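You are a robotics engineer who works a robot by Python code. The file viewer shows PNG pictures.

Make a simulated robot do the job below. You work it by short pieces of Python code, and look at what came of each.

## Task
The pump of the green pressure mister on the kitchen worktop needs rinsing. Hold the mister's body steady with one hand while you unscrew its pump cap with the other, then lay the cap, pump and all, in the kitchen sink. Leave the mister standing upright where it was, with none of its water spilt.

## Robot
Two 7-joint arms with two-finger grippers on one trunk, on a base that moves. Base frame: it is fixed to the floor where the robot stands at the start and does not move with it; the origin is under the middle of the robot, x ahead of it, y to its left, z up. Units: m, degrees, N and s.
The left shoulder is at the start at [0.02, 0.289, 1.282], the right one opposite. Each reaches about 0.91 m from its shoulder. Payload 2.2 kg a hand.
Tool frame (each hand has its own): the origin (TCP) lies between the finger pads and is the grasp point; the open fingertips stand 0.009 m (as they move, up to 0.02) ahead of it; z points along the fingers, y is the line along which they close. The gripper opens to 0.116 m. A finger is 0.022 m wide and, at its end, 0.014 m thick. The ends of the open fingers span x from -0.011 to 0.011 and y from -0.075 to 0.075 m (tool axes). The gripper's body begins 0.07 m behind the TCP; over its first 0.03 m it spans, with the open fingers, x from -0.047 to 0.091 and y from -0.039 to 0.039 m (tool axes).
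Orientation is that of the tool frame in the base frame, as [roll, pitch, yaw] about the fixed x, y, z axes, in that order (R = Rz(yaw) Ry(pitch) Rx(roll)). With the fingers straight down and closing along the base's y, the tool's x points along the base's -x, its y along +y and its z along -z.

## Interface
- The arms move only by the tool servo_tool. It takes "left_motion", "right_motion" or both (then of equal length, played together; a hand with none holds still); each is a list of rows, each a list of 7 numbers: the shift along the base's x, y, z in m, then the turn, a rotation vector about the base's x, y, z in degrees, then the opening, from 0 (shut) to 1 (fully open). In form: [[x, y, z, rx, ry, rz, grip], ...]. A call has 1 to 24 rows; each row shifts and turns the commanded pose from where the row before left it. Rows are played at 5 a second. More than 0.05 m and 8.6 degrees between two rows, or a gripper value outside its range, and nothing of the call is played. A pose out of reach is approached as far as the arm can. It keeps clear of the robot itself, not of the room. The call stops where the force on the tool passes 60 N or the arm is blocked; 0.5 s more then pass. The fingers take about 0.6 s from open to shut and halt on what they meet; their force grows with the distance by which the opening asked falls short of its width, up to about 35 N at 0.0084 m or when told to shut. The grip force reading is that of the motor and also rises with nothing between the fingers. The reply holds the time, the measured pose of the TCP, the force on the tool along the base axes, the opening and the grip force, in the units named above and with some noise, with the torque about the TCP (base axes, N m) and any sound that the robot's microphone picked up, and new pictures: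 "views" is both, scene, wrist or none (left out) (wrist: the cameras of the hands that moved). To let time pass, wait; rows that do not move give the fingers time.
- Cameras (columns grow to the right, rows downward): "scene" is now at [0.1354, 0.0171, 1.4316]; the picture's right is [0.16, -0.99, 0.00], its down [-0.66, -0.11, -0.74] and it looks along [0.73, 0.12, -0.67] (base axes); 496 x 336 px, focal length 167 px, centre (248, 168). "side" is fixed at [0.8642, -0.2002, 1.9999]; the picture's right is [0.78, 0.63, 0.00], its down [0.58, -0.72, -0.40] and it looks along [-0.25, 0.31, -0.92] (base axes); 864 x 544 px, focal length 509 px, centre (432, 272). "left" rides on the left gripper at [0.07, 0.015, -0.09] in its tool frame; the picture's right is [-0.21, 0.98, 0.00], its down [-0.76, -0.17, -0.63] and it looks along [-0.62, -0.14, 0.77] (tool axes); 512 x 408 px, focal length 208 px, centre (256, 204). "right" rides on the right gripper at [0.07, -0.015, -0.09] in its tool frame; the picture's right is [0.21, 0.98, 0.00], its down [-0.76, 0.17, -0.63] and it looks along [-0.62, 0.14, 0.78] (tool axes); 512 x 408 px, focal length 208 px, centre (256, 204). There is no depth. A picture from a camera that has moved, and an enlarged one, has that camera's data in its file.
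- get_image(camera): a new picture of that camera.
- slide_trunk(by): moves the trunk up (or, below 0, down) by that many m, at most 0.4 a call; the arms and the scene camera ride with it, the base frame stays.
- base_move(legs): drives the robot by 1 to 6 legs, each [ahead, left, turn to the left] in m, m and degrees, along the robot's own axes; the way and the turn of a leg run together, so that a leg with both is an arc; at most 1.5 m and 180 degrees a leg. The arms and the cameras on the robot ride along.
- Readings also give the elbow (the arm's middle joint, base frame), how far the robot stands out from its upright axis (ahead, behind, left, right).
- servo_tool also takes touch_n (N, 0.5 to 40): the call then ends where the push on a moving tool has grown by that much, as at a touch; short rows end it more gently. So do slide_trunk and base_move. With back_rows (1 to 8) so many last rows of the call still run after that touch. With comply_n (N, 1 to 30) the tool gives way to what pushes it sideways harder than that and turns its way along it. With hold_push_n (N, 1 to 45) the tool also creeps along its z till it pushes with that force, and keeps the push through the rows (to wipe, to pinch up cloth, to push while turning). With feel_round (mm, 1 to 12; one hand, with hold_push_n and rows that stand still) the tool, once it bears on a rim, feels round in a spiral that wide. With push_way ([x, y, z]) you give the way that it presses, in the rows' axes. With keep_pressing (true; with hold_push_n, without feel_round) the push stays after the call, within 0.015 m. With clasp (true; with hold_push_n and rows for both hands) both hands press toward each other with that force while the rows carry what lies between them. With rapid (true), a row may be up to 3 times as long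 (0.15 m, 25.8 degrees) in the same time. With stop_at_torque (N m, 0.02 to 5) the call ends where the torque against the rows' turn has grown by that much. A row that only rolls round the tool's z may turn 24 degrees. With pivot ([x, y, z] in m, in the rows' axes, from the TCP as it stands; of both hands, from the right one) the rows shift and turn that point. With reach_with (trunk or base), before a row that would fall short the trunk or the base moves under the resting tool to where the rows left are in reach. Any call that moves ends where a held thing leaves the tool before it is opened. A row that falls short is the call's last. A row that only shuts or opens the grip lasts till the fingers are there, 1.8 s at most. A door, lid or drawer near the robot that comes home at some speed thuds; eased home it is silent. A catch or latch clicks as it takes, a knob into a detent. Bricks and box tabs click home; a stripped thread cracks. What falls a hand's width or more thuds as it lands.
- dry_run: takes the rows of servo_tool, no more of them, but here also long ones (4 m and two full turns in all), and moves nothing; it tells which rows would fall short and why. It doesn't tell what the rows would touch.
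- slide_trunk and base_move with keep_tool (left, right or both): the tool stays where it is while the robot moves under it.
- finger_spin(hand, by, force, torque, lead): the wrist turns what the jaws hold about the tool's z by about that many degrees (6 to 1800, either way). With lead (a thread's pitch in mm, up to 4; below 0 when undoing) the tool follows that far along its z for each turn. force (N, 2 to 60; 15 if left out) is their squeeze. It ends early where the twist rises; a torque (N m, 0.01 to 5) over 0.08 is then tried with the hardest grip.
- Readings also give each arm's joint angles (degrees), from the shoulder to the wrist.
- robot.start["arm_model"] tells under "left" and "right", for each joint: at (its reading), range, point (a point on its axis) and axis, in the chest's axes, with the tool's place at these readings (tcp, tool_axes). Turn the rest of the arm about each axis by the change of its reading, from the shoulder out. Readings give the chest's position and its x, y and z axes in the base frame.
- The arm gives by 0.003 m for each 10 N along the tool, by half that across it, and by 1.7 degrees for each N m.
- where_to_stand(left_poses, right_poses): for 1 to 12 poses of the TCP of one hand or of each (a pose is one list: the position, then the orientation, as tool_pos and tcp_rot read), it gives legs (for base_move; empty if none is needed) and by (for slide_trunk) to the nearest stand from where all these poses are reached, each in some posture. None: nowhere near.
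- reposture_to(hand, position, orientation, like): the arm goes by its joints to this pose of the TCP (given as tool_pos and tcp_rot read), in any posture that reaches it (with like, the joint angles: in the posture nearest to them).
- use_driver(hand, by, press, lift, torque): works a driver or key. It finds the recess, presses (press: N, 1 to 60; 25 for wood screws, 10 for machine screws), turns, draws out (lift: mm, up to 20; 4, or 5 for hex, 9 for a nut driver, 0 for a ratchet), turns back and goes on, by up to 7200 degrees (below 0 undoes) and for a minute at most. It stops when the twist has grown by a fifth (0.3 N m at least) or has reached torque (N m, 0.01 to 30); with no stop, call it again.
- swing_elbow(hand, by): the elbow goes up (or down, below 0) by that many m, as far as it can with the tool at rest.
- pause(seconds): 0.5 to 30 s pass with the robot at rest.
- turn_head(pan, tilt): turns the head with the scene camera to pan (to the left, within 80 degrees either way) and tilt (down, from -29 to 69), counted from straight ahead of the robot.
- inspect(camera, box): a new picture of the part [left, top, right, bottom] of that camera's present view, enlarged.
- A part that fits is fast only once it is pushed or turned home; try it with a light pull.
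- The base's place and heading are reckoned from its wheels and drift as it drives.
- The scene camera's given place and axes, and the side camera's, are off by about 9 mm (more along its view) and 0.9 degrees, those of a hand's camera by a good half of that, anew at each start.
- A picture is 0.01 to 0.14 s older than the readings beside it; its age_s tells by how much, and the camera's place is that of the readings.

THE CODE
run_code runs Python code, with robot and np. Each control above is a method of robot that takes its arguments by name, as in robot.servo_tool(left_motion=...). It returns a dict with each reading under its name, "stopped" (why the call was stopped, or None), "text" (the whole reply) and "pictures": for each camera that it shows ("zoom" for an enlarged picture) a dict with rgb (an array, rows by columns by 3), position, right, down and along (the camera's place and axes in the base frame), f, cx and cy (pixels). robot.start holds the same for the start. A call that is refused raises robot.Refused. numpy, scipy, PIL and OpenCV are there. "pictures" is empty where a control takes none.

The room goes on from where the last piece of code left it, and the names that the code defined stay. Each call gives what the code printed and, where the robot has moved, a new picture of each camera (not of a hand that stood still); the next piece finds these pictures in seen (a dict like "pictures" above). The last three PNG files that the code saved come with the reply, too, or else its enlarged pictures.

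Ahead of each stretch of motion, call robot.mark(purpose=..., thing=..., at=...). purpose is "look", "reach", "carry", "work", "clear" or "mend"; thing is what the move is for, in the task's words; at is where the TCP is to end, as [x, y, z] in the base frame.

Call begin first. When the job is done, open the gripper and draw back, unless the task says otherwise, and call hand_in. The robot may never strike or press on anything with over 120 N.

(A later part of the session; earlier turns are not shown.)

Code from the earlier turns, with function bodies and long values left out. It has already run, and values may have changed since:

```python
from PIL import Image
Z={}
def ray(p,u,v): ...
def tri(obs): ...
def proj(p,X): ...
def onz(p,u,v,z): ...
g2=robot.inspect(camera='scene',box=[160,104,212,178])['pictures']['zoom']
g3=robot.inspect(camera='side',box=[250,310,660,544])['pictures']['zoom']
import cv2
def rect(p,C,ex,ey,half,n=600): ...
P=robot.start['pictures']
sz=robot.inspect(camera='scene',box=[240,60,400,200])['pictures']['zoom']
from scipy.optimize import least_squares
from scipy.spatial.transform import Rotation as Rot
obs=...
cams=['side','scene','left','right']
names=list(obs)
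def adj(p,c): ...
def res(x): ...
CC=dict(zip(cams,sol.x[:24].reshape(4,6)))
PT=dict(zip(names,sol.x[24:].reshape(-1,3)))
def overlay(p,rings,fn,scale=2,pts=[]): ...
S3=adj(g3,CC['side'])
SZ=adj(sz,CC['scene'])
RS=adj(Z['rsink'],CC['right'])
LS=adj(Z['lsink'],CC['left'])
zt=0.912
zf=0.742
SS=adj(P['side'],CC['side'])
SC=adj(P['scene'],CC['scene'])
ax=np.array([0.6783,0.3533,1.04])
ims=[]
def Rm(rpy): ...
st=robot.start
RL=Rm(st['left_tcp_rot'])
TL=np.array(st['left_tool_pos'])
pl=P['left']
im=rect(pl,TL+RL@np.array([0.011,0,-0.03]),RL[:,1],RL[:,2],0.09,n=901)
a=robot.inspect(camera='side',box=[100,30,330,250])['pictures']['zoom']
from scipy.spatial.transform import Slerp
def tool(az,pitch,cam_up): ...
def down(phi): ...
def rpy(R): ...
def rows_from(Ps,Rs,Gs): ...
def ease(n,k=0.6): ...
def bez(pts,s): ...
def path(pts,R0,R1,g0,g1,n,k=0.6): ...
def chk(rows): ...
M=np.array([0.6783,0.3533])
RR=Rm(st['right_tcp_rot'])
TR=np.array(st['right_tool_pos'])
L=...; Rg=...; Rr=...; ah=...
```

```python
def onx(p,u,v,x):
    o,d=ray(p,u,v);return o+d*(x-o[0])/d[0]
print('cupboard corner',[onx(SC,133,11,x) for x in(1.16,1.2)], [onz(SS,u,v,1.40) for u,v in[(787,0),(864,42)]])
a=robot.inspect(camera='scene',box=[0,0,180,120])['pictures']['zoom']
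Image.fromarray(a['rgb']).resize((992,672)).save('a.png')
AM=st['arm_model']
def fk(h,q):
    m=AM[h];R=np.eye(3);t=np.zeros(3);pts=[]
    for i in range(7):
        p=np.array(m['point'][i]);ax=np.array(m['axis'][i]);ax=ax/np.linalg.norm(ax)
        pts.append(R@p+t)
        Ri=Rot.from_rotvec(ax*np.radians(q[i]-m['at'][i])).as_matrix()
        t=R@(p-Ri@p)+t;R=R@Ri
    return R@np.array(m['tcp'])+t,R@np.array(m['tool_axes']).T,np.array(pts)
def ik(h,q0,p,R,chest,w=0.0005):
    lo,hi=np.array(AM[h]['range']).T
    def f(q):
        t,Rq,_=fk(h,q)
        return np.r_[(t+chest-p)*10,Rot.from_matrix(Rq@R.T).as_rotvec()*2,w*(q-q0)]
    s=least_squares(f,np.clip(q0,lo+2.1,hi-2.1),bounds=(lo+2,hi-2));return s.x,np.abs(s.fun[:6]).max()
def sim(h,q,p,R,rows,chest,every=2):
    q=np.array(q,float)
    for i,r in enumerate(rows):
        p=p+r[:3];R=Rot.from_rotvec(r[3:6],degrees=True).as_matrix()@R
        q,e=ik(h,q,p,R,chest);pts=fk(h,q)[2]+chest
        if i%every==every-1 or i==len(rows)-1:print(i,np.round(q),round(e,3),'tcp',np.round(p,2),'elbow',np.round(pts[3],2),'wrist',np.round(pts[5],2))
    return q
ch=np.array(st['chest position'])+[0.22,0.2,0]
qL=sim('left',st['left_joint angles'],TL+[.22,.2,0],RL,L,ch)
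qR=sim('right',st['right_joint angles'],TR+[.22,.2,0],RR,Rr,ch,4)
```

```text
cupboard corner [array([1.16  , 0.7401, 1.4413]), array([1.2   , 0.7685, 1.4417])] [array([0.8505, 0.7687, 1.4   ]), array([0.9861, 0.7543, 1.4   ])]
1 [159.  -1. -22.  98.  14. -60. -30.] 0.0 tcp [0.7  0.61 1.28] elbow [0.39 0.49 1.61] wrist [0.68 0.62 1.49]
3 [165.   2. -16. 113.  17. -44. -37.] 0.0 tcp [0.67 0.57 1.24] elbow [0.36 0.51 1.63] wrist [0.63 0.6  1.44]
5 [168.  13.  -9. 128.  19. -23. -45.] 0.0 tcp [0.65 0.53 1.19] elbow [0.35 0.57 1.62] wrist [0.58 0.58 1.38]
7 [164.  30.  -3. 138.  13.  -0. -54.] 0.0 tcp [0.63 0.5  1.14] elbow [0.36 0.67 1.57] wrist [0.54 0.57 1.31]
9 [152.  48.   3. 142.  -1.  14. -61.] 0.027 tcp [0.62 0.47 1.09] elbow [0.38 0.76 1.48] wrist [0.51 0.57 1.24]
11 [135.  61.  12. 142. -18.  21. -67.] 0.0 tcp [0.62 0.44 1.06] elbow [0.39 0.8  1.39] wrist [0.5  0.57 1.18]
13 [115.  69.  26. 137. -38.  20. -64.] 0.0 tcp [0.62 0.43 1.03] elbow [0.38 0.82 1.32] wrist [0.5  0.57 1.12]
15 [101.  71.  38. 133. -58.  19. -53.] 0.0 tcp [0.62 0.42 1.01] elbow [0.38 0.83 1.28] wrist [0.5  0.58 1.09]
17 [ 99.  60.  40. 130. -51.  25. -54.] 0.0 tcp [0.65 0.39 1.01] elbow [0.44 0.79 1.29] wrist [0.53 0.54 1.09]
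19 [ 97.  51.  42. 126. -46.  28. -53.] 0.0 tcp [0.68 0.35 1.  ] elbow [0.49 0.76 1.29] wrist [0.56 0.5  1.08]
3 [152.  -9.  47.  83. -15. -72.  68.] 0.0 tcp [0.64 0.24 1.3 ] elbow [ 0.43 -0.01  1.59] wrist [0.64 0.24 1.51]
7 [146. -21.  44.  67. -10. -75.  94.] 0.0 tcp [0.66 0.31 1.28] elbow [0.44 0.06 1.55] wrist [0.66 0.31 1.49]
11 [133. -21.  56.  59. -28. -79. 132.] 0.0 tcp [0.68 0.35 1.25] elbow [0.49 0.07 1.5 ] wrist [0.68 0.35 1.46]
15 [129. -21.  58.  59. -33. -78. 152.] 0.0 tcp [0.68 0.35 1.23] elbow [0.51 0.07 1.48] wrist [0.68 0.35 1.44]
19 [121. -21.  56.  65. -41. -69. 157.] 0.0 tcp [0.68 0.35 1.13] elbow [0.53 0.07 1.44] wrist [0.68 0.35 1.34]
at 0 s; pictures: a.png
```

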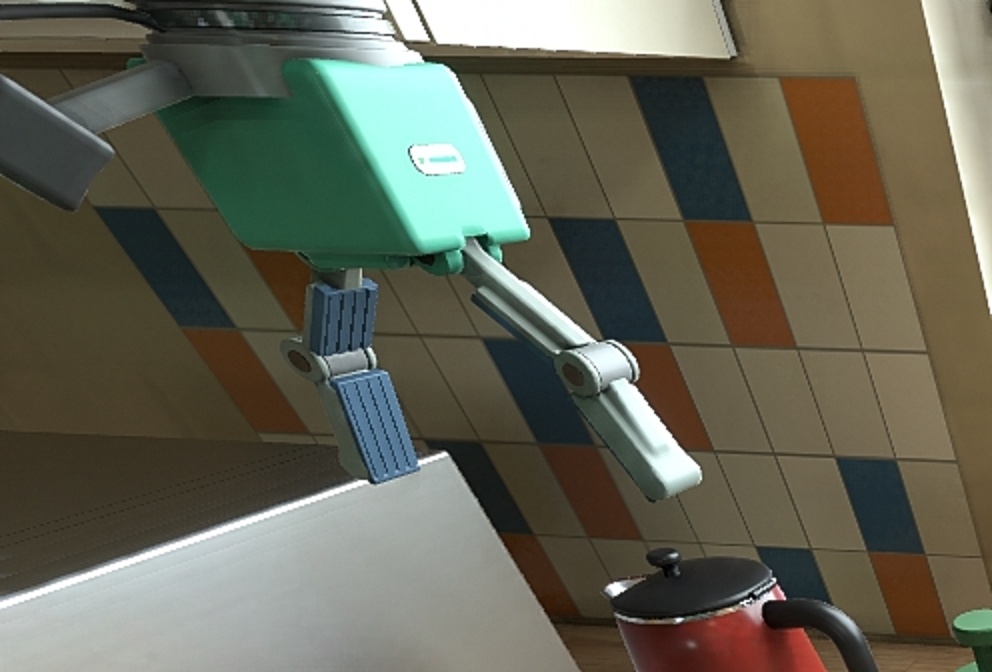

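```python
def Rz(a): return Rot.from_euler('z',a,degrees=True).as_matrix()
def simw(h,q,p,R,rows,b,hd,dz=0,every=2):
    # p,R,rows in world; base at b with heading hd
    q=np.array(q,float);Q=Rz(hd);c=np.array(st['chest position'])+[0,0,dz]
    for i,r in enumerate(rows):
        p=p+r[:3];R=Rot.from_rotvec(r[3:6],degrees=True).as_matrix()@R
        q,e=ik(h,q,Q.T@(p-b),Q.T@R,c);pts=(fk(h,q)[2]+c)@Q.T+b
        if i%every==every-1 or i==len(rows)-1:print(i,np.round(q),round(e,3),'tcp',np.round(p,2),'elbow',np.round(pts[3],2),'wrist',np.round(pts[5],2))
    return q
def torows(rows,hd):
    Q=Rz(hd);return [[*map(float,Q.T@r[:3]),*map(float,Q.T@r[3:6]),r[6]] for r in rows]
b=np.array([0.18,0.18,0]);hd=18;Q=Rz(hd)
TL1=Q@TL+b;TR1=Q@TR+b;print(TL1,TR1)
G=np.r_[M,1.005];pre=G-0.09*ah+[0,0,0.01]
L=path([TL1,pre-0.07*ah+[0,0,0.06],pre],Q@RL,Rg,1,1,16)+path([pre,G],Rg,Rg,1,1,4)
C=np.r_[M,1.128]
Rr=path([TR1,C+[0,0,0.16],C+[0,0,0.1]],Q@RR,down(90),1,.75,16)+path([C+[0,0,0.1],C],down(90),down(90),.75,.75,4)
print(chk(L),chk(Rr))
qL=simw('left',st['left_joint angles'],TL1,Q@RL,L,b,hd)
qR=simw('right',st['right_joint angles'],TR1,Q@RR,Rr,b,hd,0,4)
print(robot.dry_run(left_motion=torows(L,hd),right_motion=torows(Rr,hd))['text'])
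# lift and sink
q=qR.copy();q[6]=-100
up=C+[0,0,0.15]
for tilt,az,T,dz in[(55,-80,[0.82,-0.22,0.80],-0.1),(65,-80,[0.82,-0.24,0.795],-0.1),(65,-80,[0.82,-0.24,0.795],0)]:
    Rs=tool(az,90-tilt,True)
    rows=path([up,[0.72,-0.05,1.28],[0.76,-0.15,1.1],T],down(-30),Rs,0,0,20)
    print(tilt,dz);simw('right',q,up,down(-30),rows,b,hd,dz,5)
```

```text
[0.5189 0.7452 1.3122] [0.5667 0.2866 1.315 ]
(20, np.float64(0.0422), np.float64(7.65)) (20, np.float64(0.0306), np.float64(8.74))
1 [157.  -1. -20.  96.  15. -61. -30.] 0.0 tcp [0.53 0.71 1.28] elbow [0.27 0.51 1.61] wrist [0.51 0.71 1.48]
3 [159.   2. -11. 108.  20. -45. -36.] 0.0 tcp [0.54 0.65 1.23] elbow [0.25 0.52 1.61] wrist [0.5  0.67 1.43]
5 [157.  11.  -0. 118.  22. -25. -46.] 0.0 tcp [0.56 0.59 1.17] elbow [0.25 0.58 1.6 ] wrist [0.48 0.63 1.36]
7 [146.  25.  13. 123.  17.  -6. -56.] 0.0 tcp [0.58 0.53 1.12] elbow [0.26 0.66 1.54] wrist [0.47 0.6  1.29]
9 [129.  37.  28. 123.   6.   6. -65.] 0.0 tcp [0.59 0.49 1.08] elbow [0.28 0.74 1.45] wrist [0.47 0.58 1.22]
11 [110.  45.  44. 120.  -8.   7. -73.] 0.0 tcp [0.61 0.45 1.04] elbow [0.29 0.77 1.35] wrist [0.48 0.57 1.16]
13 [ 92.  48.  60. 114. -18.   2. -80.] 0.0 tcp [0.62 0.43 1.03] elbow [0.28 0.78 1.27] wrist [0.49 0.57 1.12]
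15 [ 79.  49.  72. 110. -22.  -4. -86.] 0.0 tcp [0.62 0.42 1.01] elbow [0.27 0.78 1.22] wrist [0.5  0.58 1.09]
17 [ 79.  42.  72. 106. -21.  -1. -85.] 0.0 tcp [0.65 0.39 1.01] elbow [0.31 0.76 1.22] wrist [0.53 0.54 1.09]
19 [ 79.  35.  71. 101. -20.   0. -84.] 0.0 tcp [0.68 0.35 1.  ] elbow [0.35 0.73 1.22] wrist [0.56 0.5  1.08]
3 [152.  -4.  43.  85. -17. -72.  67.] 0.0 tcp [0.61 0.31 1.3 ] elbow [0.46 0.02 1.59] wrist [0.61 0.31 1.51]
7 [147. -12.  34.  75.  -9. -72.  92.] 0.0 tcp [0.65 0.34 1.28] elbow [0.46 0.07 1.56] wrist [0.65 0.34 1.49]
11 [144. -19.  25.  70.  -1. -70. 118.] 0.0 tcp [0.67 0.35 1.25] elbow [0.46 0.1  1.54] wrist [0.67 0.35 1.46]
15 [143. -21.  22.  70.   2. -68. 137.] 0.0 tcp [0.68 0.35 1.23] elbow [0.46 0.12 1.53] wrist [0.68 0.35 1.44]
19 [135. -21.  23.  76.  -3. -56. 141.] 0.0 tcp [0.68 0.35 1.13] elbow [0.49 0.13 1.5 ] wrist [0.68 0.35 1.34]
every row is in reach
55 -0.1
4 [ 162.   -6.   15.   86.  -11.  -77. -104.] 0.0 tcp [0.7  0.15 1.26] elbow [ 0.41 -0.    1.52] wrist [0.68 0.19 1.46]
9 [161.  -6.  -7. 109. -26. -51. -96.] 0.0 tcp [ 0.74 -0.06  1.15] elbow [ 0.42 -0.01  1.51] wrist [0.7  0.03 1.34]
14 [124. -16. -29. 107. -31. -24. -69.] 0.0 tcp [ 0.79 -0.17  0.96] elbow [0.56 0.09 1.36] wrist [ 0.75 -0.03  1.11]
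19 [ 92. -14. -40.  83. -27. -29. -51.] 0.0 tcp [ 0.82 -0.22  0.8 ] elbow [0.61 0.09 1.17] wrist [ 0.79 -0.05  0.92]
65 -0.1
4 [ 162.   -7.   15.   86.  -12.  -77. -104.] 0.0 tcp [0.7  0.15 1.26] elbow [0.4  0.   1.52] wrist [0.68 0.19 1.46]
9 [160. -10.  -8. 110. -29. -49. -94.] 0.0 tcp [ 0.74 -0.06  1.15] elbow [0.42 0.01 1.51] wrist [0.7  0.04 1.33]
14 [118. -21. -34. 107. -36. -24. -60.] 0.0 tcp [ 0.79 -0.18  0.96] elbow [0.55 0.12 1.32] wrist [ 0.74 -0.02  1.08]
19 [ 85. -15. -44.  78. -32. -35. -42.] 0.0 tcp [ 0.82 -0.24  0.8 ] elbow [0.6  0.09 1.13] wrist [ 0.79 -0.05  0.88]
65 0
4 [ 158.  -10.   14.   97.  -11.  -61. -102.] 0.0 tcp [0.7  0.15 1.26] elbow [0.42 0.03 1.6 ] wrist [0.68 0.19 1.46]
9 [148. -16. -12. 115. -24. -34. -91.] 0.0 tcp [ 0.74 -0.06  1.15] elbow [0.46 0.07 1.56] wrist [0.7  0.04 1.33]
14 [103. -21. -36. 100. -37. -21. -50.] 0.0 tcp [ 0.79 -0.18  0.96] elbow [0.58 0.12 1.34] wrist [ 0.74 -0.02  1.08]
19 [ 71.  -8. -42.  59. -32. -43. -39.] 0.0 tcp [ 0.82 -0.24  0.8 ] elbow [0.6  0.05 1.14] wrist [ 0.79 -0.05  0.88]
at 0 s; pictures: scene, side
```

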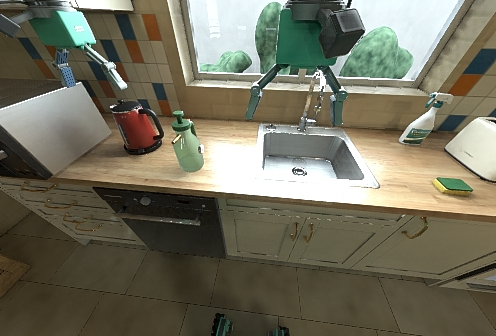

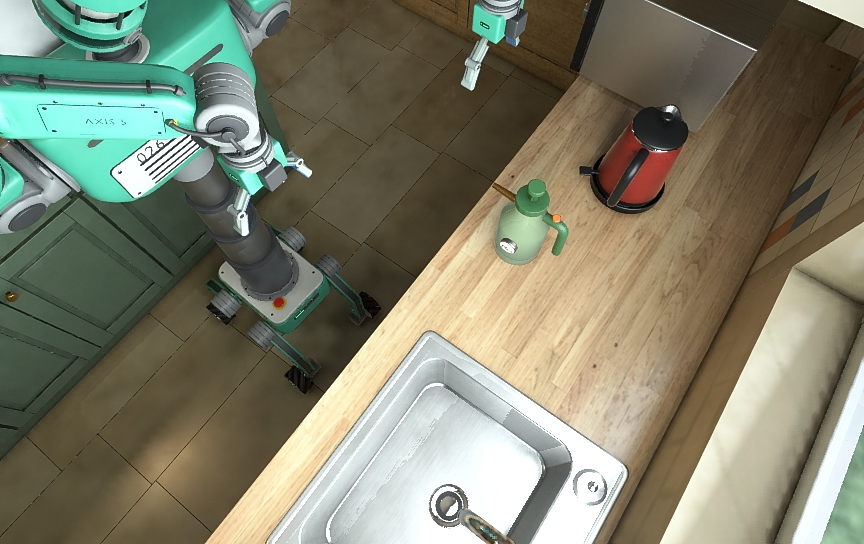

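```python
def show(r,hs=('left','right')):
    print('stopped:',r['stopped'],'clock',r.get('clock'))
    for h in hs:
        print(h,*[f"{k}={r.get(h+'_'+k)}" for k in('tool_pos','tcp_rot','force','wrist_torque','finger_gap','gripper_force','joint angles','elbow')])
robot.mark(purpose='reach',thing='green pressure mister',at=[0.678,0.353,1.005])
r=robot.base_move(legs=[[0.204,0.154,16]])
print(r['text'])
```

```text
clock: 2.5
left_tool_pos: [0.534, 0.7339, 1.312]
left_tcp_rot: [-179.8, -0.2, -164.2]
left_force: [-0.6, 0.7, -0.1]
left_wrist_torque: [-0.04, 0.01, 0.0]
left_finger_gap: 0.1145
left_gripper_force: 0.1
left_joint angles: [155.8, -1.5, -25.0, 87.6, 12.0, -71.2, -26.4]
left_elbow: [0.2845, 0.5135, 1.6033]
right_tool_pos: [0.5645, 0.2734, 1.3148]
right_tcp_rot: [-179.8, 0.0, -164.2]
right_force: [-0.1, 0.5, -0.2]
right_wrist_torque: [-0.04, -0.03, 0.0]
right_finger_gap: 0.1145
right_gripper_force: 0.0
right_joint angles: [155.2, 1.8, 49.6, 94.5, -21.0, -71.3, 53.5]
right_elbow: [0.4348, -0.0344, 1.6043]
trunk travel left (down, up): [-0.425, 0.065]
robot x, y, heading: [0.1751, 0.1819, 15.9]
stands out: [0.548, 0.301, 0.51, 0.358]
chest position: [0.1788, 0.1842, 1.2805]
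chest axes: [[0.9621, 0.2726, -0.0033], [-0.2726, 0.9621, -0.0023], [0.0026, 0.0031, 1.0]]
head pan, tilt: [9.2, 41.9]
at 2 s; pictures: scene, right, left, side
```

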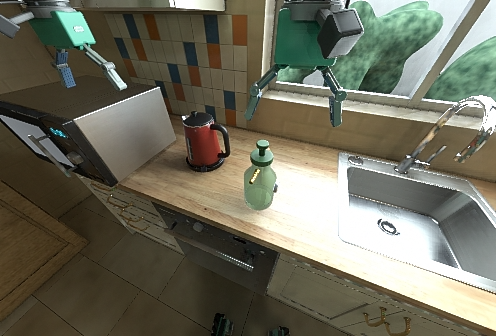

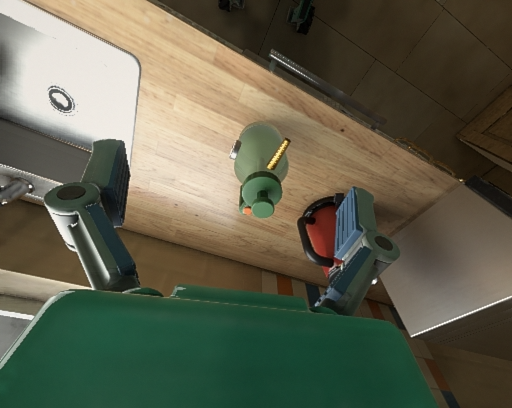

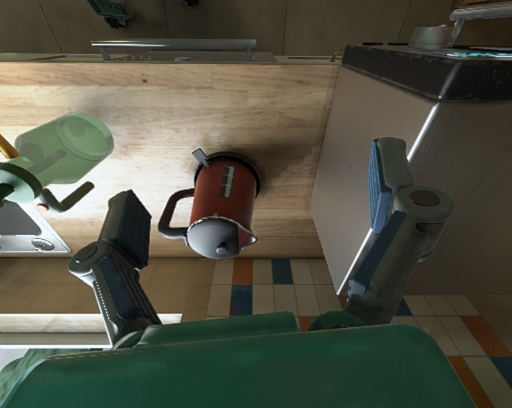

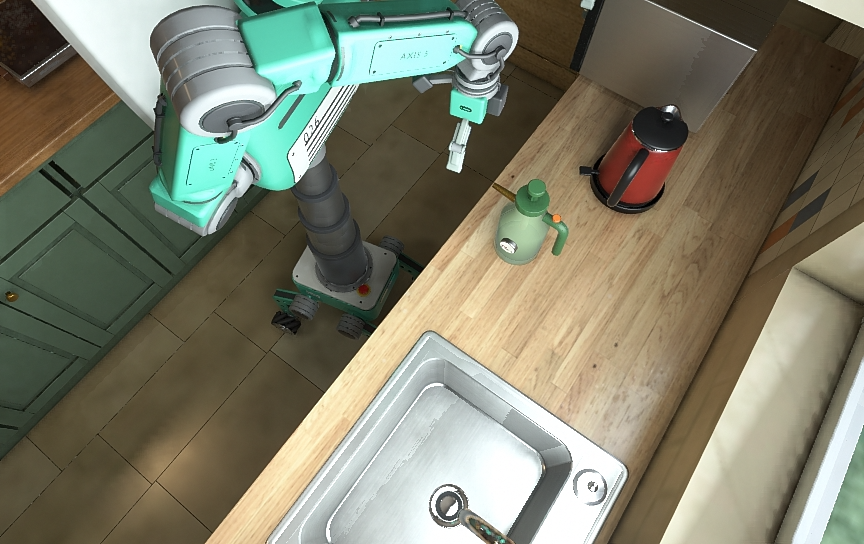

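```python
last=r
P2=dict(seen)
Z2={}
Z2['scene']=robot.inspect(camera='scene',box=[225,135,295,215])['pictures']['zoom']
Z2['right']=robot.inspect(camera='right',box=[210,118,310,222])['pictures']['zoom']
Z2['left']=robot.inspect(camera='left',box=[0,105,130,225])['pictures']['zoom']
for k in Z2: Image.fromarray(Z2[k]['rgb']).resize((Z2[k]['rgb'].shape[1]*2,Z2[k]['rgb'].shape[0]*2),Image.BICUBIC).save(k+'2.png')
```

```text
at 2 s; pictures: scene2.png, right2.png, left2.png
```

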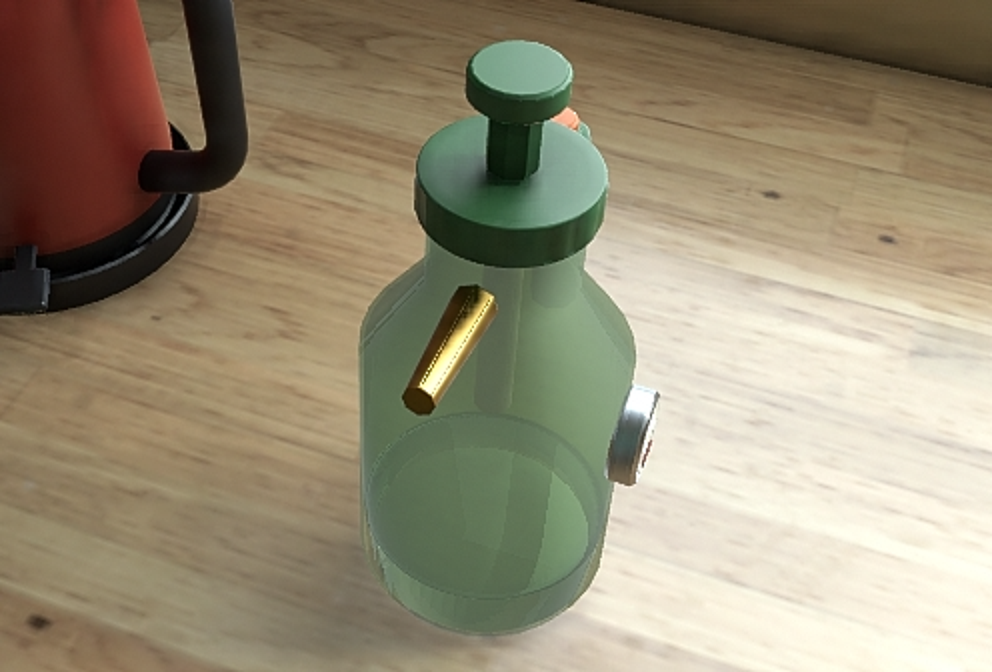

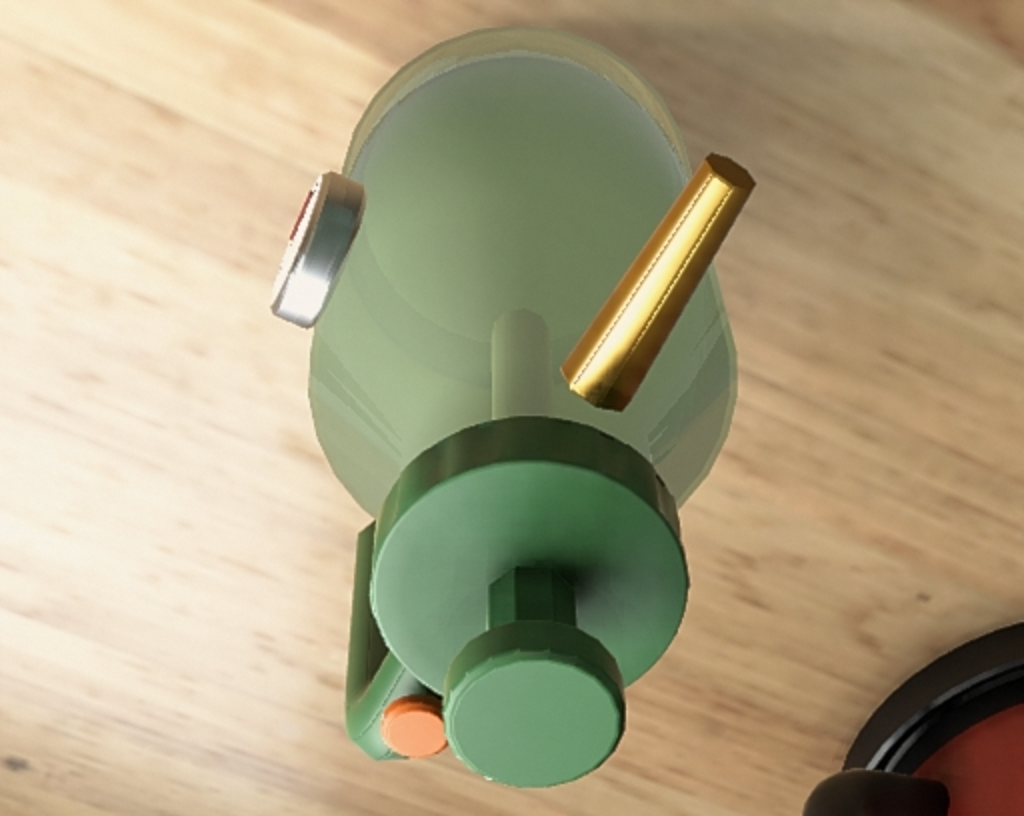

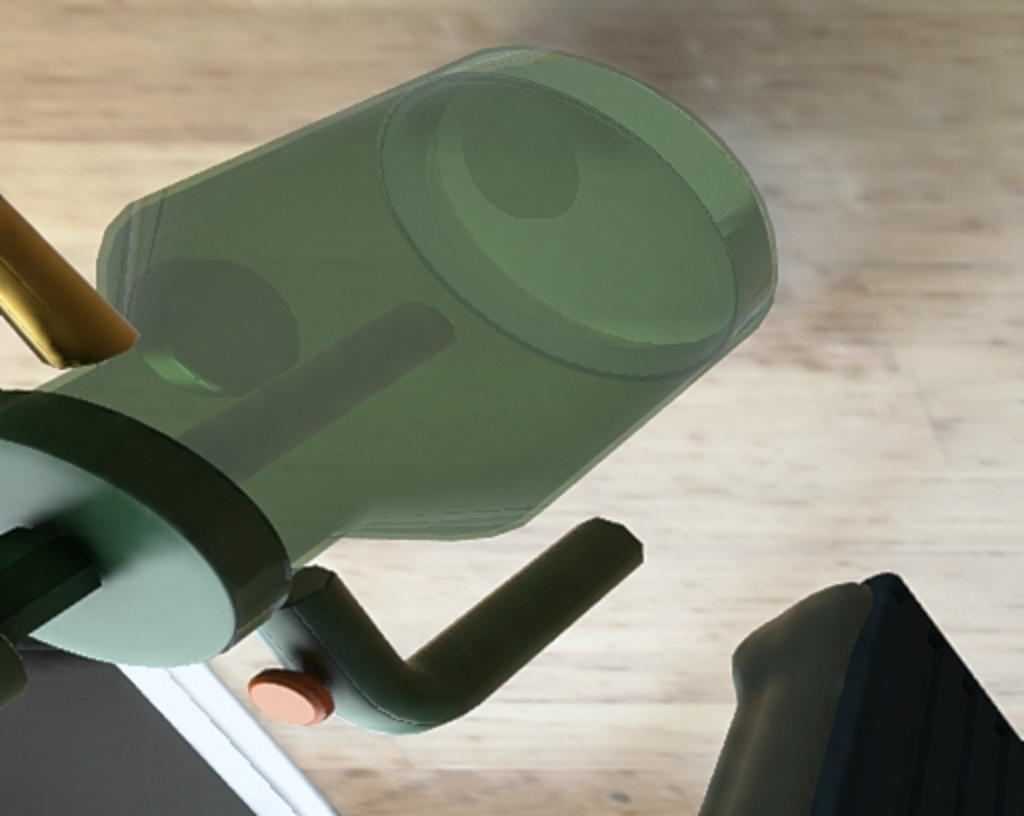

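```python
FJ={}
FJ['l1']=robot.inspect(camera='left',box=[50,180,170,300])['pictures']['zoom']
FJ['l2']=robot.inspect(camera='left',box=[350,130,470,250])['pictures']['zoom']
FJ['r1']=robot.inspect(camera='right',box=[30,125,150,245])['pictures']['zoom']
FJ['r2']=robot.inspect(camera='right',box=[310,175,430,295])['pictures']['zoom']
def br(a,g=0.6): return (255*(a/255.)**g).astype('uint8')
Image.fromarray(br(np.vstack([np.hstack([FJ['l1']['rgb'],FJ['l2']['rgb']]),np.hstack([FJ['r1']['rgb'],FJ['r2']['rgb']])]))).save('fj.png')
```

```text
at 2 s; pictures: fj.png
```

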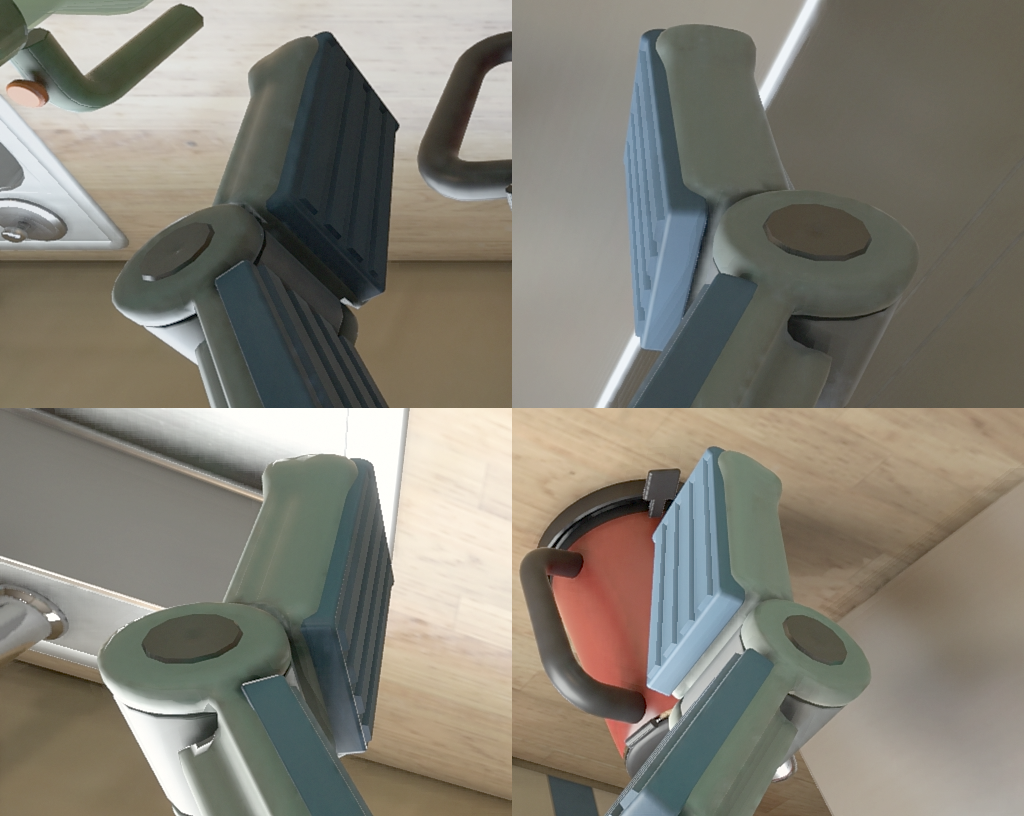

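```python
def cadj(p,c,odo=None):
    B=np.column_stack([p['right'],p['down'],p['along']]);q=dict(p)
    pos=p['position']+B@c[:3];B=B@Rot.from_rotvec(c[3:]).as_matrix()
    if odo is not None:
        Q=Rz(np.degrees(odo[2]));pos=Q@pos+[odo[0],odo[1],0];B=Q@B
    q['position']=pos;q['right'],q['down'],q['along']=B.T
    return q
def tpose(r,h): return np.array(r[h+'_tool_pos']),Rm(r[h+'_tcp_rot'])
O=[]  # name, cam, pic, u, v, old stand?, sigma
for n in obs:
    for c,p,u,v in obs[n]: O.append((n,c,p,u,v,True,2.0 if n not in('sinkNL','sinkFL','sinkNR','kswitch','cap') else 4))
for n,c,u,v in[('knob','scene',520,68),('knob','right',534,722),('nozzle','scene',419,400),('nozzle','right',731,171),('orange','right',413,730),('orange','left',287,704),('gauge','right',298,242)]:
    O.append((n,c,Z2[c],u/2,v/2,False,1.2 if n!='gauge' else 3))
# rim points: (ring, cam, pic, pts, old)
RIM=[('ctop','scene',Z2['scene'],np.array([(416,172),(425,197),(455,219),(510,230),(565,222),(598,200),(608,175),(440,133),(585,140)])/2,False),
 ('cbot','scene',Z2['scene'],np.array([(425,232),(460,257),(510,267),(560,259),(592,238)])/2,False),
 ('ctop','right',Z2['right'],np.array([(373,590),(392,520),(450,474),(530,460),(610,478),(670,525),(689,590),(665,655),(400,660)])/2,False),
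 ('cbot','right',Z2['right'],np.array([(402,472),(460,430),(530,416),(600,430),(652,465)])/2,False),
 ('ctop','left',Z2['left'],np.array([(30,447),(120,488),(200,556),(235,622),(205,660),(140,665),(70,650)])/2,False),
 ('cbot','left',Z2['left'],np.array([(40,391),(130,416),(215,470),(275,535)])/2,False),
 ('base','scene',Z2['scene'],np.array([(395,600),(440,628),(490,635),(540,625),(580,598)])/2,False),
 ('base','right',Z2['right'],np.array([(375,98),(440,43),(515,27),(600,47),(660,97)])/2,False)]
SIL=[('scene',Z2['scene'],np.array([(359,380),(360,480),(630,385),(607,520)])/2,False),
     ('right',Z2['right'],np.array([(312,350),(733,330),(690,175),(344,165)])/2,False),
     ('left',Z2['left'],np.array([(200,176),(400,86),(600,462),(700,373)])/2,False)]
FO=[]
for h,k,s,vals in[('left','l1',-1,[(178,250),(328,32),(399,126),(278,212),(385,291)]),('left','l2',1,[(306,229),(129,35),(112,150),(163,208),(128,345)]),('right','r1',-1,[(193,230),(371,52),(394,172),(335,217),(368,340)]),('right','r2',1,[(303,231),(200,40),(140,129),(213,184),(135,278)])]:
    FO.append((h,FJ[k],s,vals,tpose(last,h)))
def unpack(x):
    return dict(zip(cams,x[:24].reshape(4,6))),x[24:27],x[27:36],x[36:44],dict(zip(names,x[44:].reshape(-1,3)))
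def res2(x):
    Cm,odo,m,fg,X=unpack(x);r=[]
    mx,my,zct,zcb,rc,zb,rb,rs,_=m
    for n,c,p,u,v,old,sg in O:
        r+=list((proj(cadj(p,Cm[c],odo if old else None),X[n])-[u,v])/sg)
    for ring,c,p,pts,old in RIM:
        q=cadj(p,Cm[c],odo if old else None);z,rr={'ctop':(zct,rc),'cbot':(zcb,rc),'base':(zb,rb)}[ring]
        for u,v in pts: r.append((np.linalg.norm(onz(q,u,v,z)[:2]-[mx,my])-rr)/0.0008)
    for c,p,pts,old in SIL:
        q=cadj(p,Cm[c],odo if old else None)
        for u,v in pts:
            o,d=ray(q,u,v);e=d[:2]/np.linalg.norm(d[:2]);w=np.array([mx,my])-o[:2]
            r.append((abs(e[0]*w[1]-e[1]*w[0])-rs)/0.0007)
    xj,yj,zj,xw,yt,zt_,yb,zb_=fg
    for h,p,s,vals,(T,R) in FO:
        q=cadj(p,Cm[h])
        for Pt,uv,sg in zip([(xj,s*yj,zj),(xw,s*yt,zt_),(-xw,s*yt,zt_),(xw,s*yb,zb_),(-xw,s*yb,zb_)],vals,[3,5,5,7,7]):
            r+=list((proj(q,T+R@Pt)-uv)/sg)
    r+=[(xw-0.0105)/0.0007,(zt_-0.0085)/0.001,(yt-0.061)/0.002]
    r+=list((X['knob'][:2]-[mx,my])/0.0005)+list((X['cap']-[mx,my,zct])/0.0005)+[m[8]]
    for j,c in enumerate(cams):
        s=1 if j<2 else .55
        r+=list(Cm[c][:3]/(np.array([0.005,0.005,0.008])*s))+list(Cm[c][3:]/(np.radians(.55)*s))
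    r+=list(odo/[0.01,0.01,0.02])
    return np.array(r)
x0=np.r_[np.zeros(27),[.678,.353,1.123,1.104,.034,.91,.054,.055,0],[.013,.062,-.035,.0105,.061,.009,.055,-.03],np.concatenate([PT[n] for n in names])]
sol=least_squares(res2,x0,x_scale=0.01,loss='soft_l1')
Cm,odo,m,fg,X=unpack(sol.x)
for c in cams:print(c,Cm[c][:3],np.degrees(Cm[c][3:]))
print('odo',odo,'\nm',m,'\nfg',fg)
for n in names:print(n,X[n])
print(np.round(sol.fun,1))
```

```text
side [ 0.0007 -0.0015  0.0011] [0.4427 0.2179 0.0206]
scene [0.005  0.0017 0.0017] [ 0.0856  0.5483 -0.1266]
left [0.0032 0.0021 0.0081] [-0.4693  0.1436  0.5592]
right [0.0051 0.0053 0.0001] [ 0.1184  0.1824 -0.2341]
odo [-0.0017  0.0008 -0.0014] 
m [0.6804 0.3561 1.1245 1.1076 0.0336 0.9156 0.0533 0.0543 0.    ] 
fg [ 0.0106  0.0596 -0.0345  0.0103  0.0627  0.0086  0.0499 -0.0281]
knob [0.6806 0.356  1.1666]
cap [0.6804 0.3561 1.1245]
nozzle [0.5912 0.3517 1.0933]
orange [0.7411 0.3586 1.1068]
gauge [0.684  0.2916 1.0077]
sinkNL [0.6479 0.0611 0.9093]
sinkFL [1.1452 0.084  0.9067]
sinkNR [ 0.6644 -0.4516  0.9212]
drain [ 0.9078 -0.1892  0.7418]
plugknob [1.097  0.0098 0.9329]
kswitch [0.7011 0.6164 0.947 ]
[-0.4 -0.4 -0.7  0.   0.2  0.1 -0.   0.2 -0.1 -0.1  0.2  0.1  0.3  0.7
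  0.2 -0.1  0.2 -0.3 -0.3 -0.  -0.1  0.1  0.2  0.8 -0.7  0.7 -0.9 -0.2
  0.1 -0.  -0.1 -0.  -0.6 -0.2  0.4 -0.  -0.   0.2  0.6  0.1  0.2 -0.4
  0.5  0.3 -1.  -0.2  0.4  0.3  0.  -0.   0.  -0.   0.  -0.   0.7  0.3
  0.3  0.3  0.  -0.   0.7  0.5  0.3  0.4  0.  -0.1 -0.   0.  -0.   0.2
  0.   0.2 -0.2  0.5 -0.   0.1 -0.4  0.3 -0.1  0.   0.5  0.5 -0.2 -0.1
 -0.3 -0.4  0.1  1.2  1.2 -0.2 -0.3  0.1  0.9 -1.2 -0.3  0.  -0.1 -0.6
 -0.6  0.   0.   1.1  0.8 -0.5 -0.9 -0.1  0.4  1.   0.2  0.3  0.1 -0.1
 -0.2  0.2 -0.9 -0.5 -1.1  0.3 -0.1 -0.7 -0.4  0.5  1.2 -0.1 -0.1 -0.5
  0.4 -0.1  0.1  0.8 -0.1 -0.1 -0.8 -0.5  0.7  0.5  0.5 -0.3  0.2  0.1
  0.9 -0.5 -0.1 -0.8 -0.1  0.4 -1.  -0.1 -0.4  0.1 -0.1 -0.4 -0.6  0.9
 -2.6 -0.7  0.2  0.1  0.3  0.2 -0.4  0.1  1.7 -0.7  0.3  0.4  0.4  0.1
 -0.1  0.4  0.6 -0.   0.2 -0.3 -0.5 -0.3  0.6  0.   0.1 -0.5 -0.   0.5
 -0.2 -0.3 -0.1  0.4  0.2 -0.3  0.1  0.8  0.4 -0.3 -0.1 -0.  -0.1  0.
  0.1 -0.3  0.1  0.8  0.4  0.   1.   0.3  0.2  0.2  1.  -0.2  1.2  0.8
  1.8 -1.6  0.5  1.8  1.9  1.9  0.   0.4  0.6 -0.8 -0.2  0.1 -0.1]
at 2 s; pictures: none, as the robot has not moved
```

```python
M=m[:2].copy()
AZ=-48;Rg=tool(AZ,16,False);ah=np.array([np.cos(np.radians(AZ)),np.sin(np.radians(AZ)),0])
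G=np.r_[M,1.008]-0.006*ah;pre=G-0.07*ah+[0,0,0.004]
TLc,RLc=tpose(last,'left');TRc,RRc=tpose(last,'right')
C=np.r_[M,1.13]
n=19
L=path([TLc,pre-0.10*ah+[0,0,0.03],pre],RLc,Rg,1,1,n)
Rr=path([TRc,C+[0,0,0.15],C+[0,0,0.085]],RRc,down(72),1,.76,n)
print(chk(L),chk(Rr))
p,R=TLc.copy(),RLc.copy();mn=[]
for r_ in L:
    p=p+r_[:3];R=Rot.from_rotvec(r_[3:6],degrees=True).as_matrix()@R
    K=p+np.array([[0,.07,.009],[0,-.07,.009],[0,.065,-.035],[0,-.065,-.035],[.1,.015,-.1],[.091,.015,-.07]])@R.T
    mn.append((np.linalg.norm(K-X['nozzle'],axis=1).min(),K[:,2].min(),np.linalg.norm(K[:,:2]-[.80,.667],axis=1).min()))
print(np.min(mn,0))
d=robot.dry_run(left_motion=L,right_motion=Rr);print(d['text'])
if d['text'].strip().startswith('every row is in reach'):
    robot.mark(purpose='reach',thing="mister's body (left hand) and its pump cap (right hand)",at=[float(v) for v in G])
    last=robot.servo_tool(left_motion=L,right_motion=Rr);show(last)
```

```text
(19, np.float64(0.0358), np.float64(6.47)) (19, np.float64(0.014), np.float64(8.47))
[0.07   0.9434 0.2144]
every row is in reach
stopped: None clock 7.5
left tool_pos=[0.6285, 0.4091, 1.0135] tcp_rot=[-179.3, 74.3, 132.7] force=[0.5, 0.0, 0.3] wrist_torque=[0.06, -0.02, 0.01] finger_gap=0.1145 gripper_force=0.0 joint angles=[67.6, 51.3, 82.8, 113.0, -42.5, 2.2, -70.3] elbow=[0.2665, 0.78, 1.1803]
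right tool_pos=[0.6795, 0.3536, 1.2155] tcp_rot=[179.4, 0.1, 72.0] force=[-0.1, 0.3, -0.4] wrist_torque=[0.04, 0.02, -0.02] finger_gap=0.0871 gripper_force=0.1 joint angles=[138.3, -16.1, 32.6, 69.0, -11.9, -67.9, 162.8] elbow=[0.4827, 0.087, 1.5225]
at 8 s; pictures: scene, right, left, side
```

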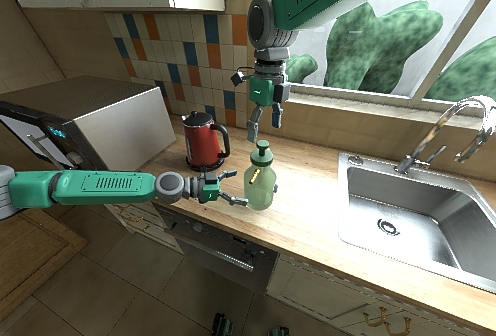

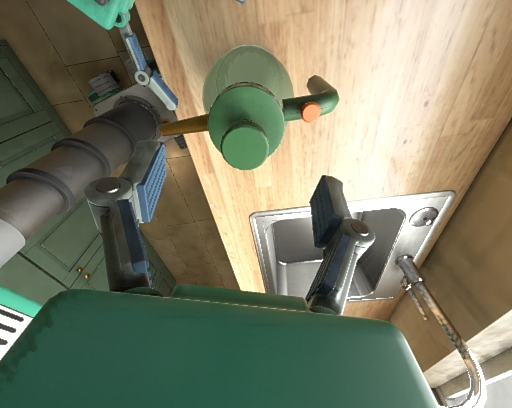

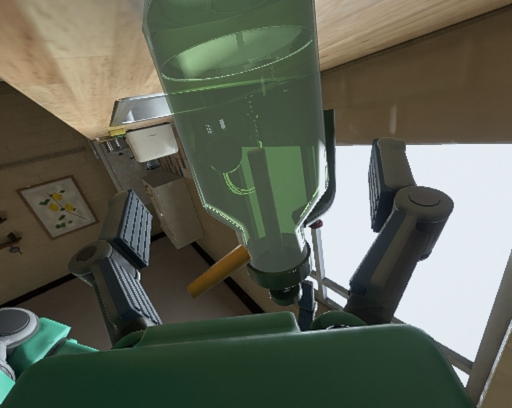

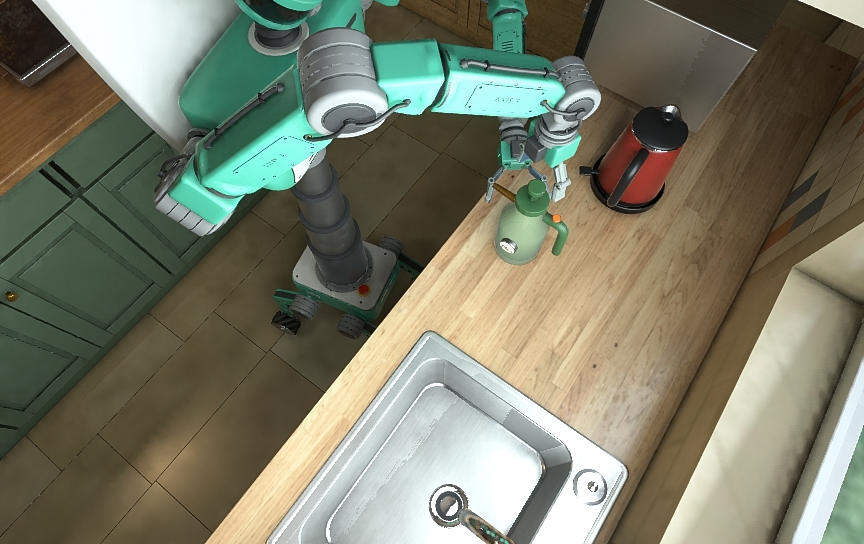

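```python
P3=dict(seen);r3=last
Z3={}
Z3['right']=robot.inspect(camera='right',box=[150,35,350,180])['pictures']['zoom']
Z3['left']=robot.inspect(camera='left',box=[110,0,400,320])['pictures']['zoom']
Z3['scene']=robot.inspect(camera='scene',box=[160,60,320,220])['pictures']['zoom']
Z3['side']=robot.inspect(camera='side',box=[470,90,620,270])['pictures']['zoom']
Z3['rf']=robot.inspect(camera='right',box=[80,125,390,300])['pictures']['zoom']
def rg(M): return [(*M,1.1666,0.0175,'red'),(*M,1.1245,0.0336,'yellow'),(*M,1.1076,0.0336,'yellow'),(*M,0.9156,0.0533,'blue'),(*M,1.04,0.0543,'cyan'),(*M,0.98,0.0543,'cyan')]
overlay(cadj(Z3['right'],Cm['right']),rg(M),'o1.png',2,[X['orange'],X['nozzle']])
overlay(cadj(Z3['left'],Cm['left']),rg(M),'o2.png',2,[X['orange'],X['nozzle']])
A=np.array(Image.fromarray(Z3['scene']['rgb']).resize((803,544)));Image.fromarray(np.hstack([A,Z3['side']['rgb']])).save('o3.png')
```

```text
at 8 s; pictures: o1.png, o2.png, o3.png
```

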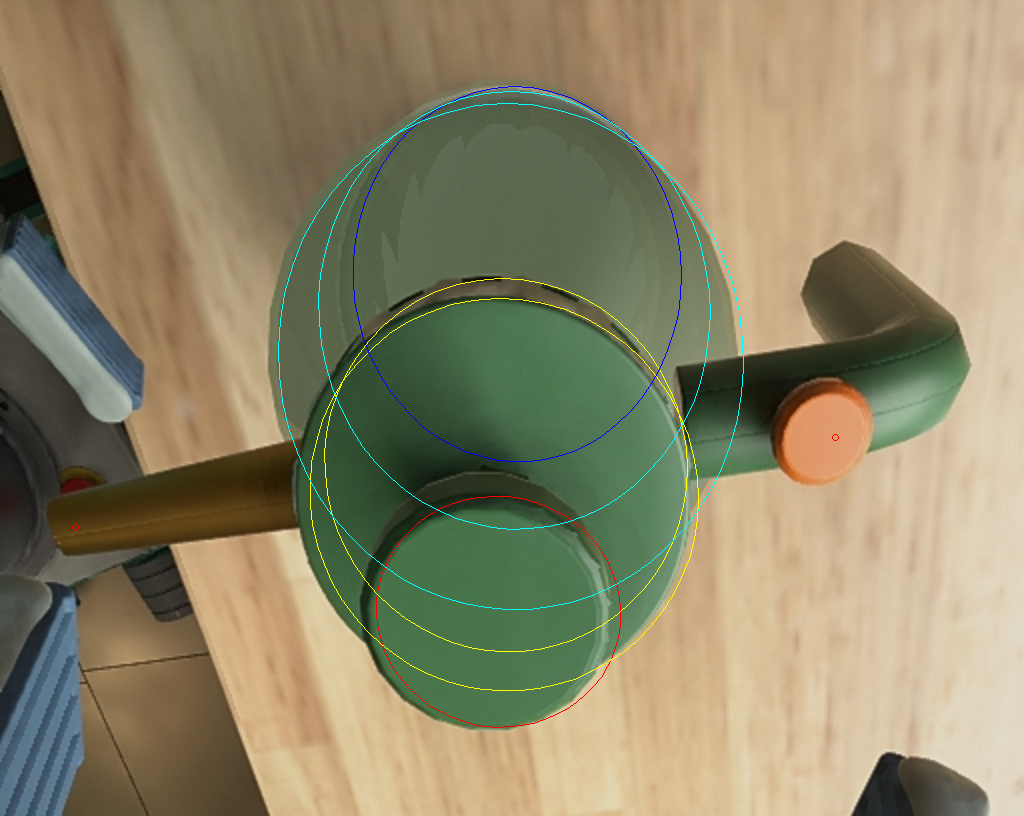

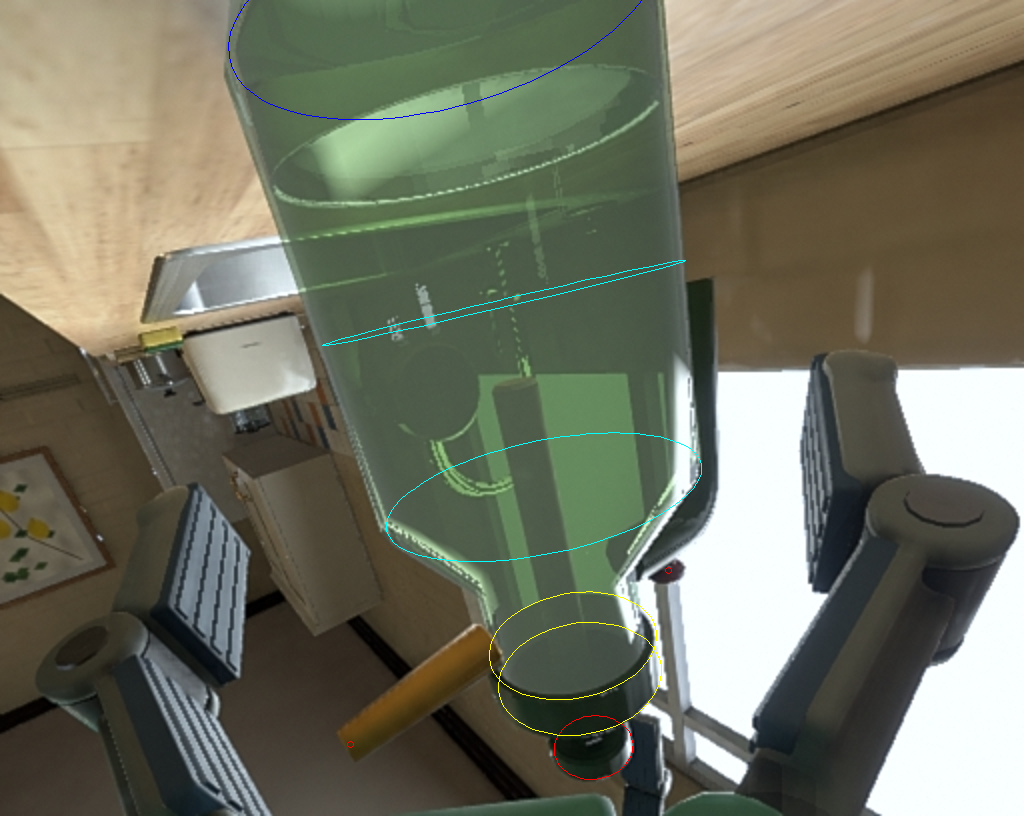

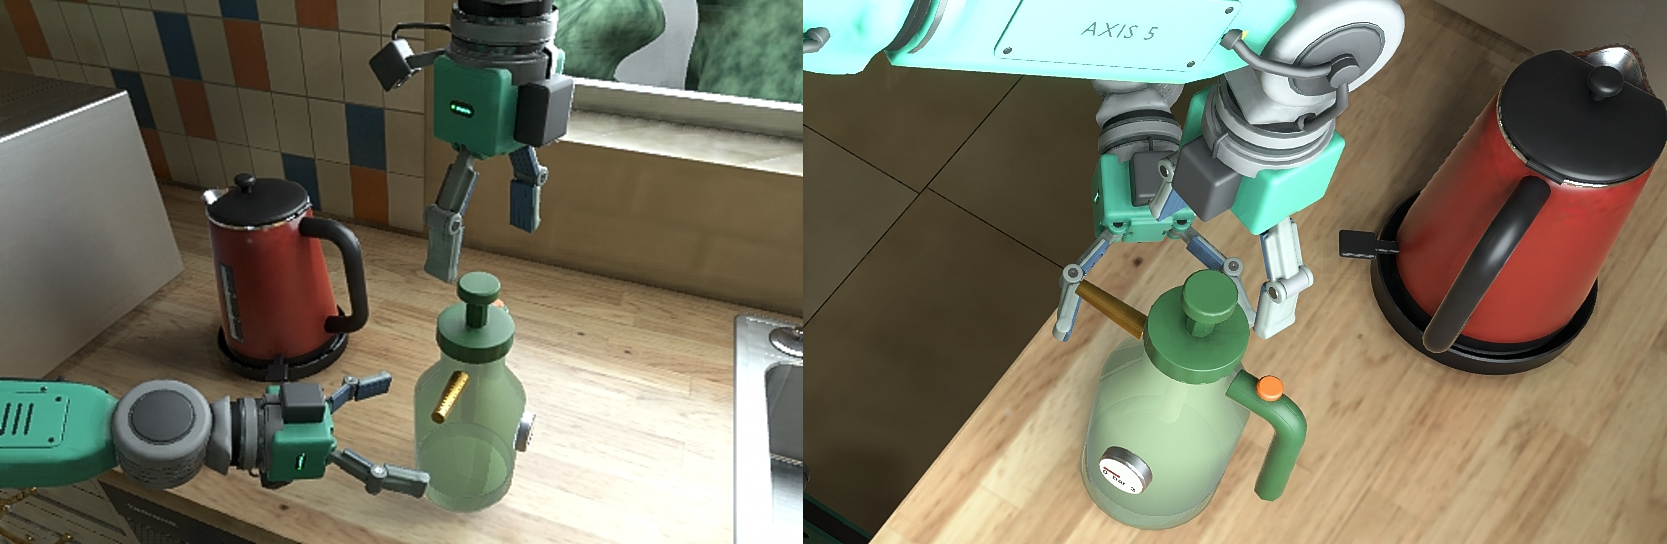

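```python
FK={}
FK['r1']=robot.inspect(camera='right',box=[70,125,190,245])['pictures']['zoom']
FK['r2']=robot.inspect(camera='right',box=[280,160,400,280])['pictures']['zoom']
Image.fromarray(br(np.hstack([FK['r1']['rgb'],FK['r2']['rgb']]))).save('fj.png')
Image.fromarray(br(Z3['right']['rgb'],.8)).resize((1024,816),Image.BICUBIC).save('o1.png')
```

```text
at 8 s; pictures: fj.png, o1.png
```

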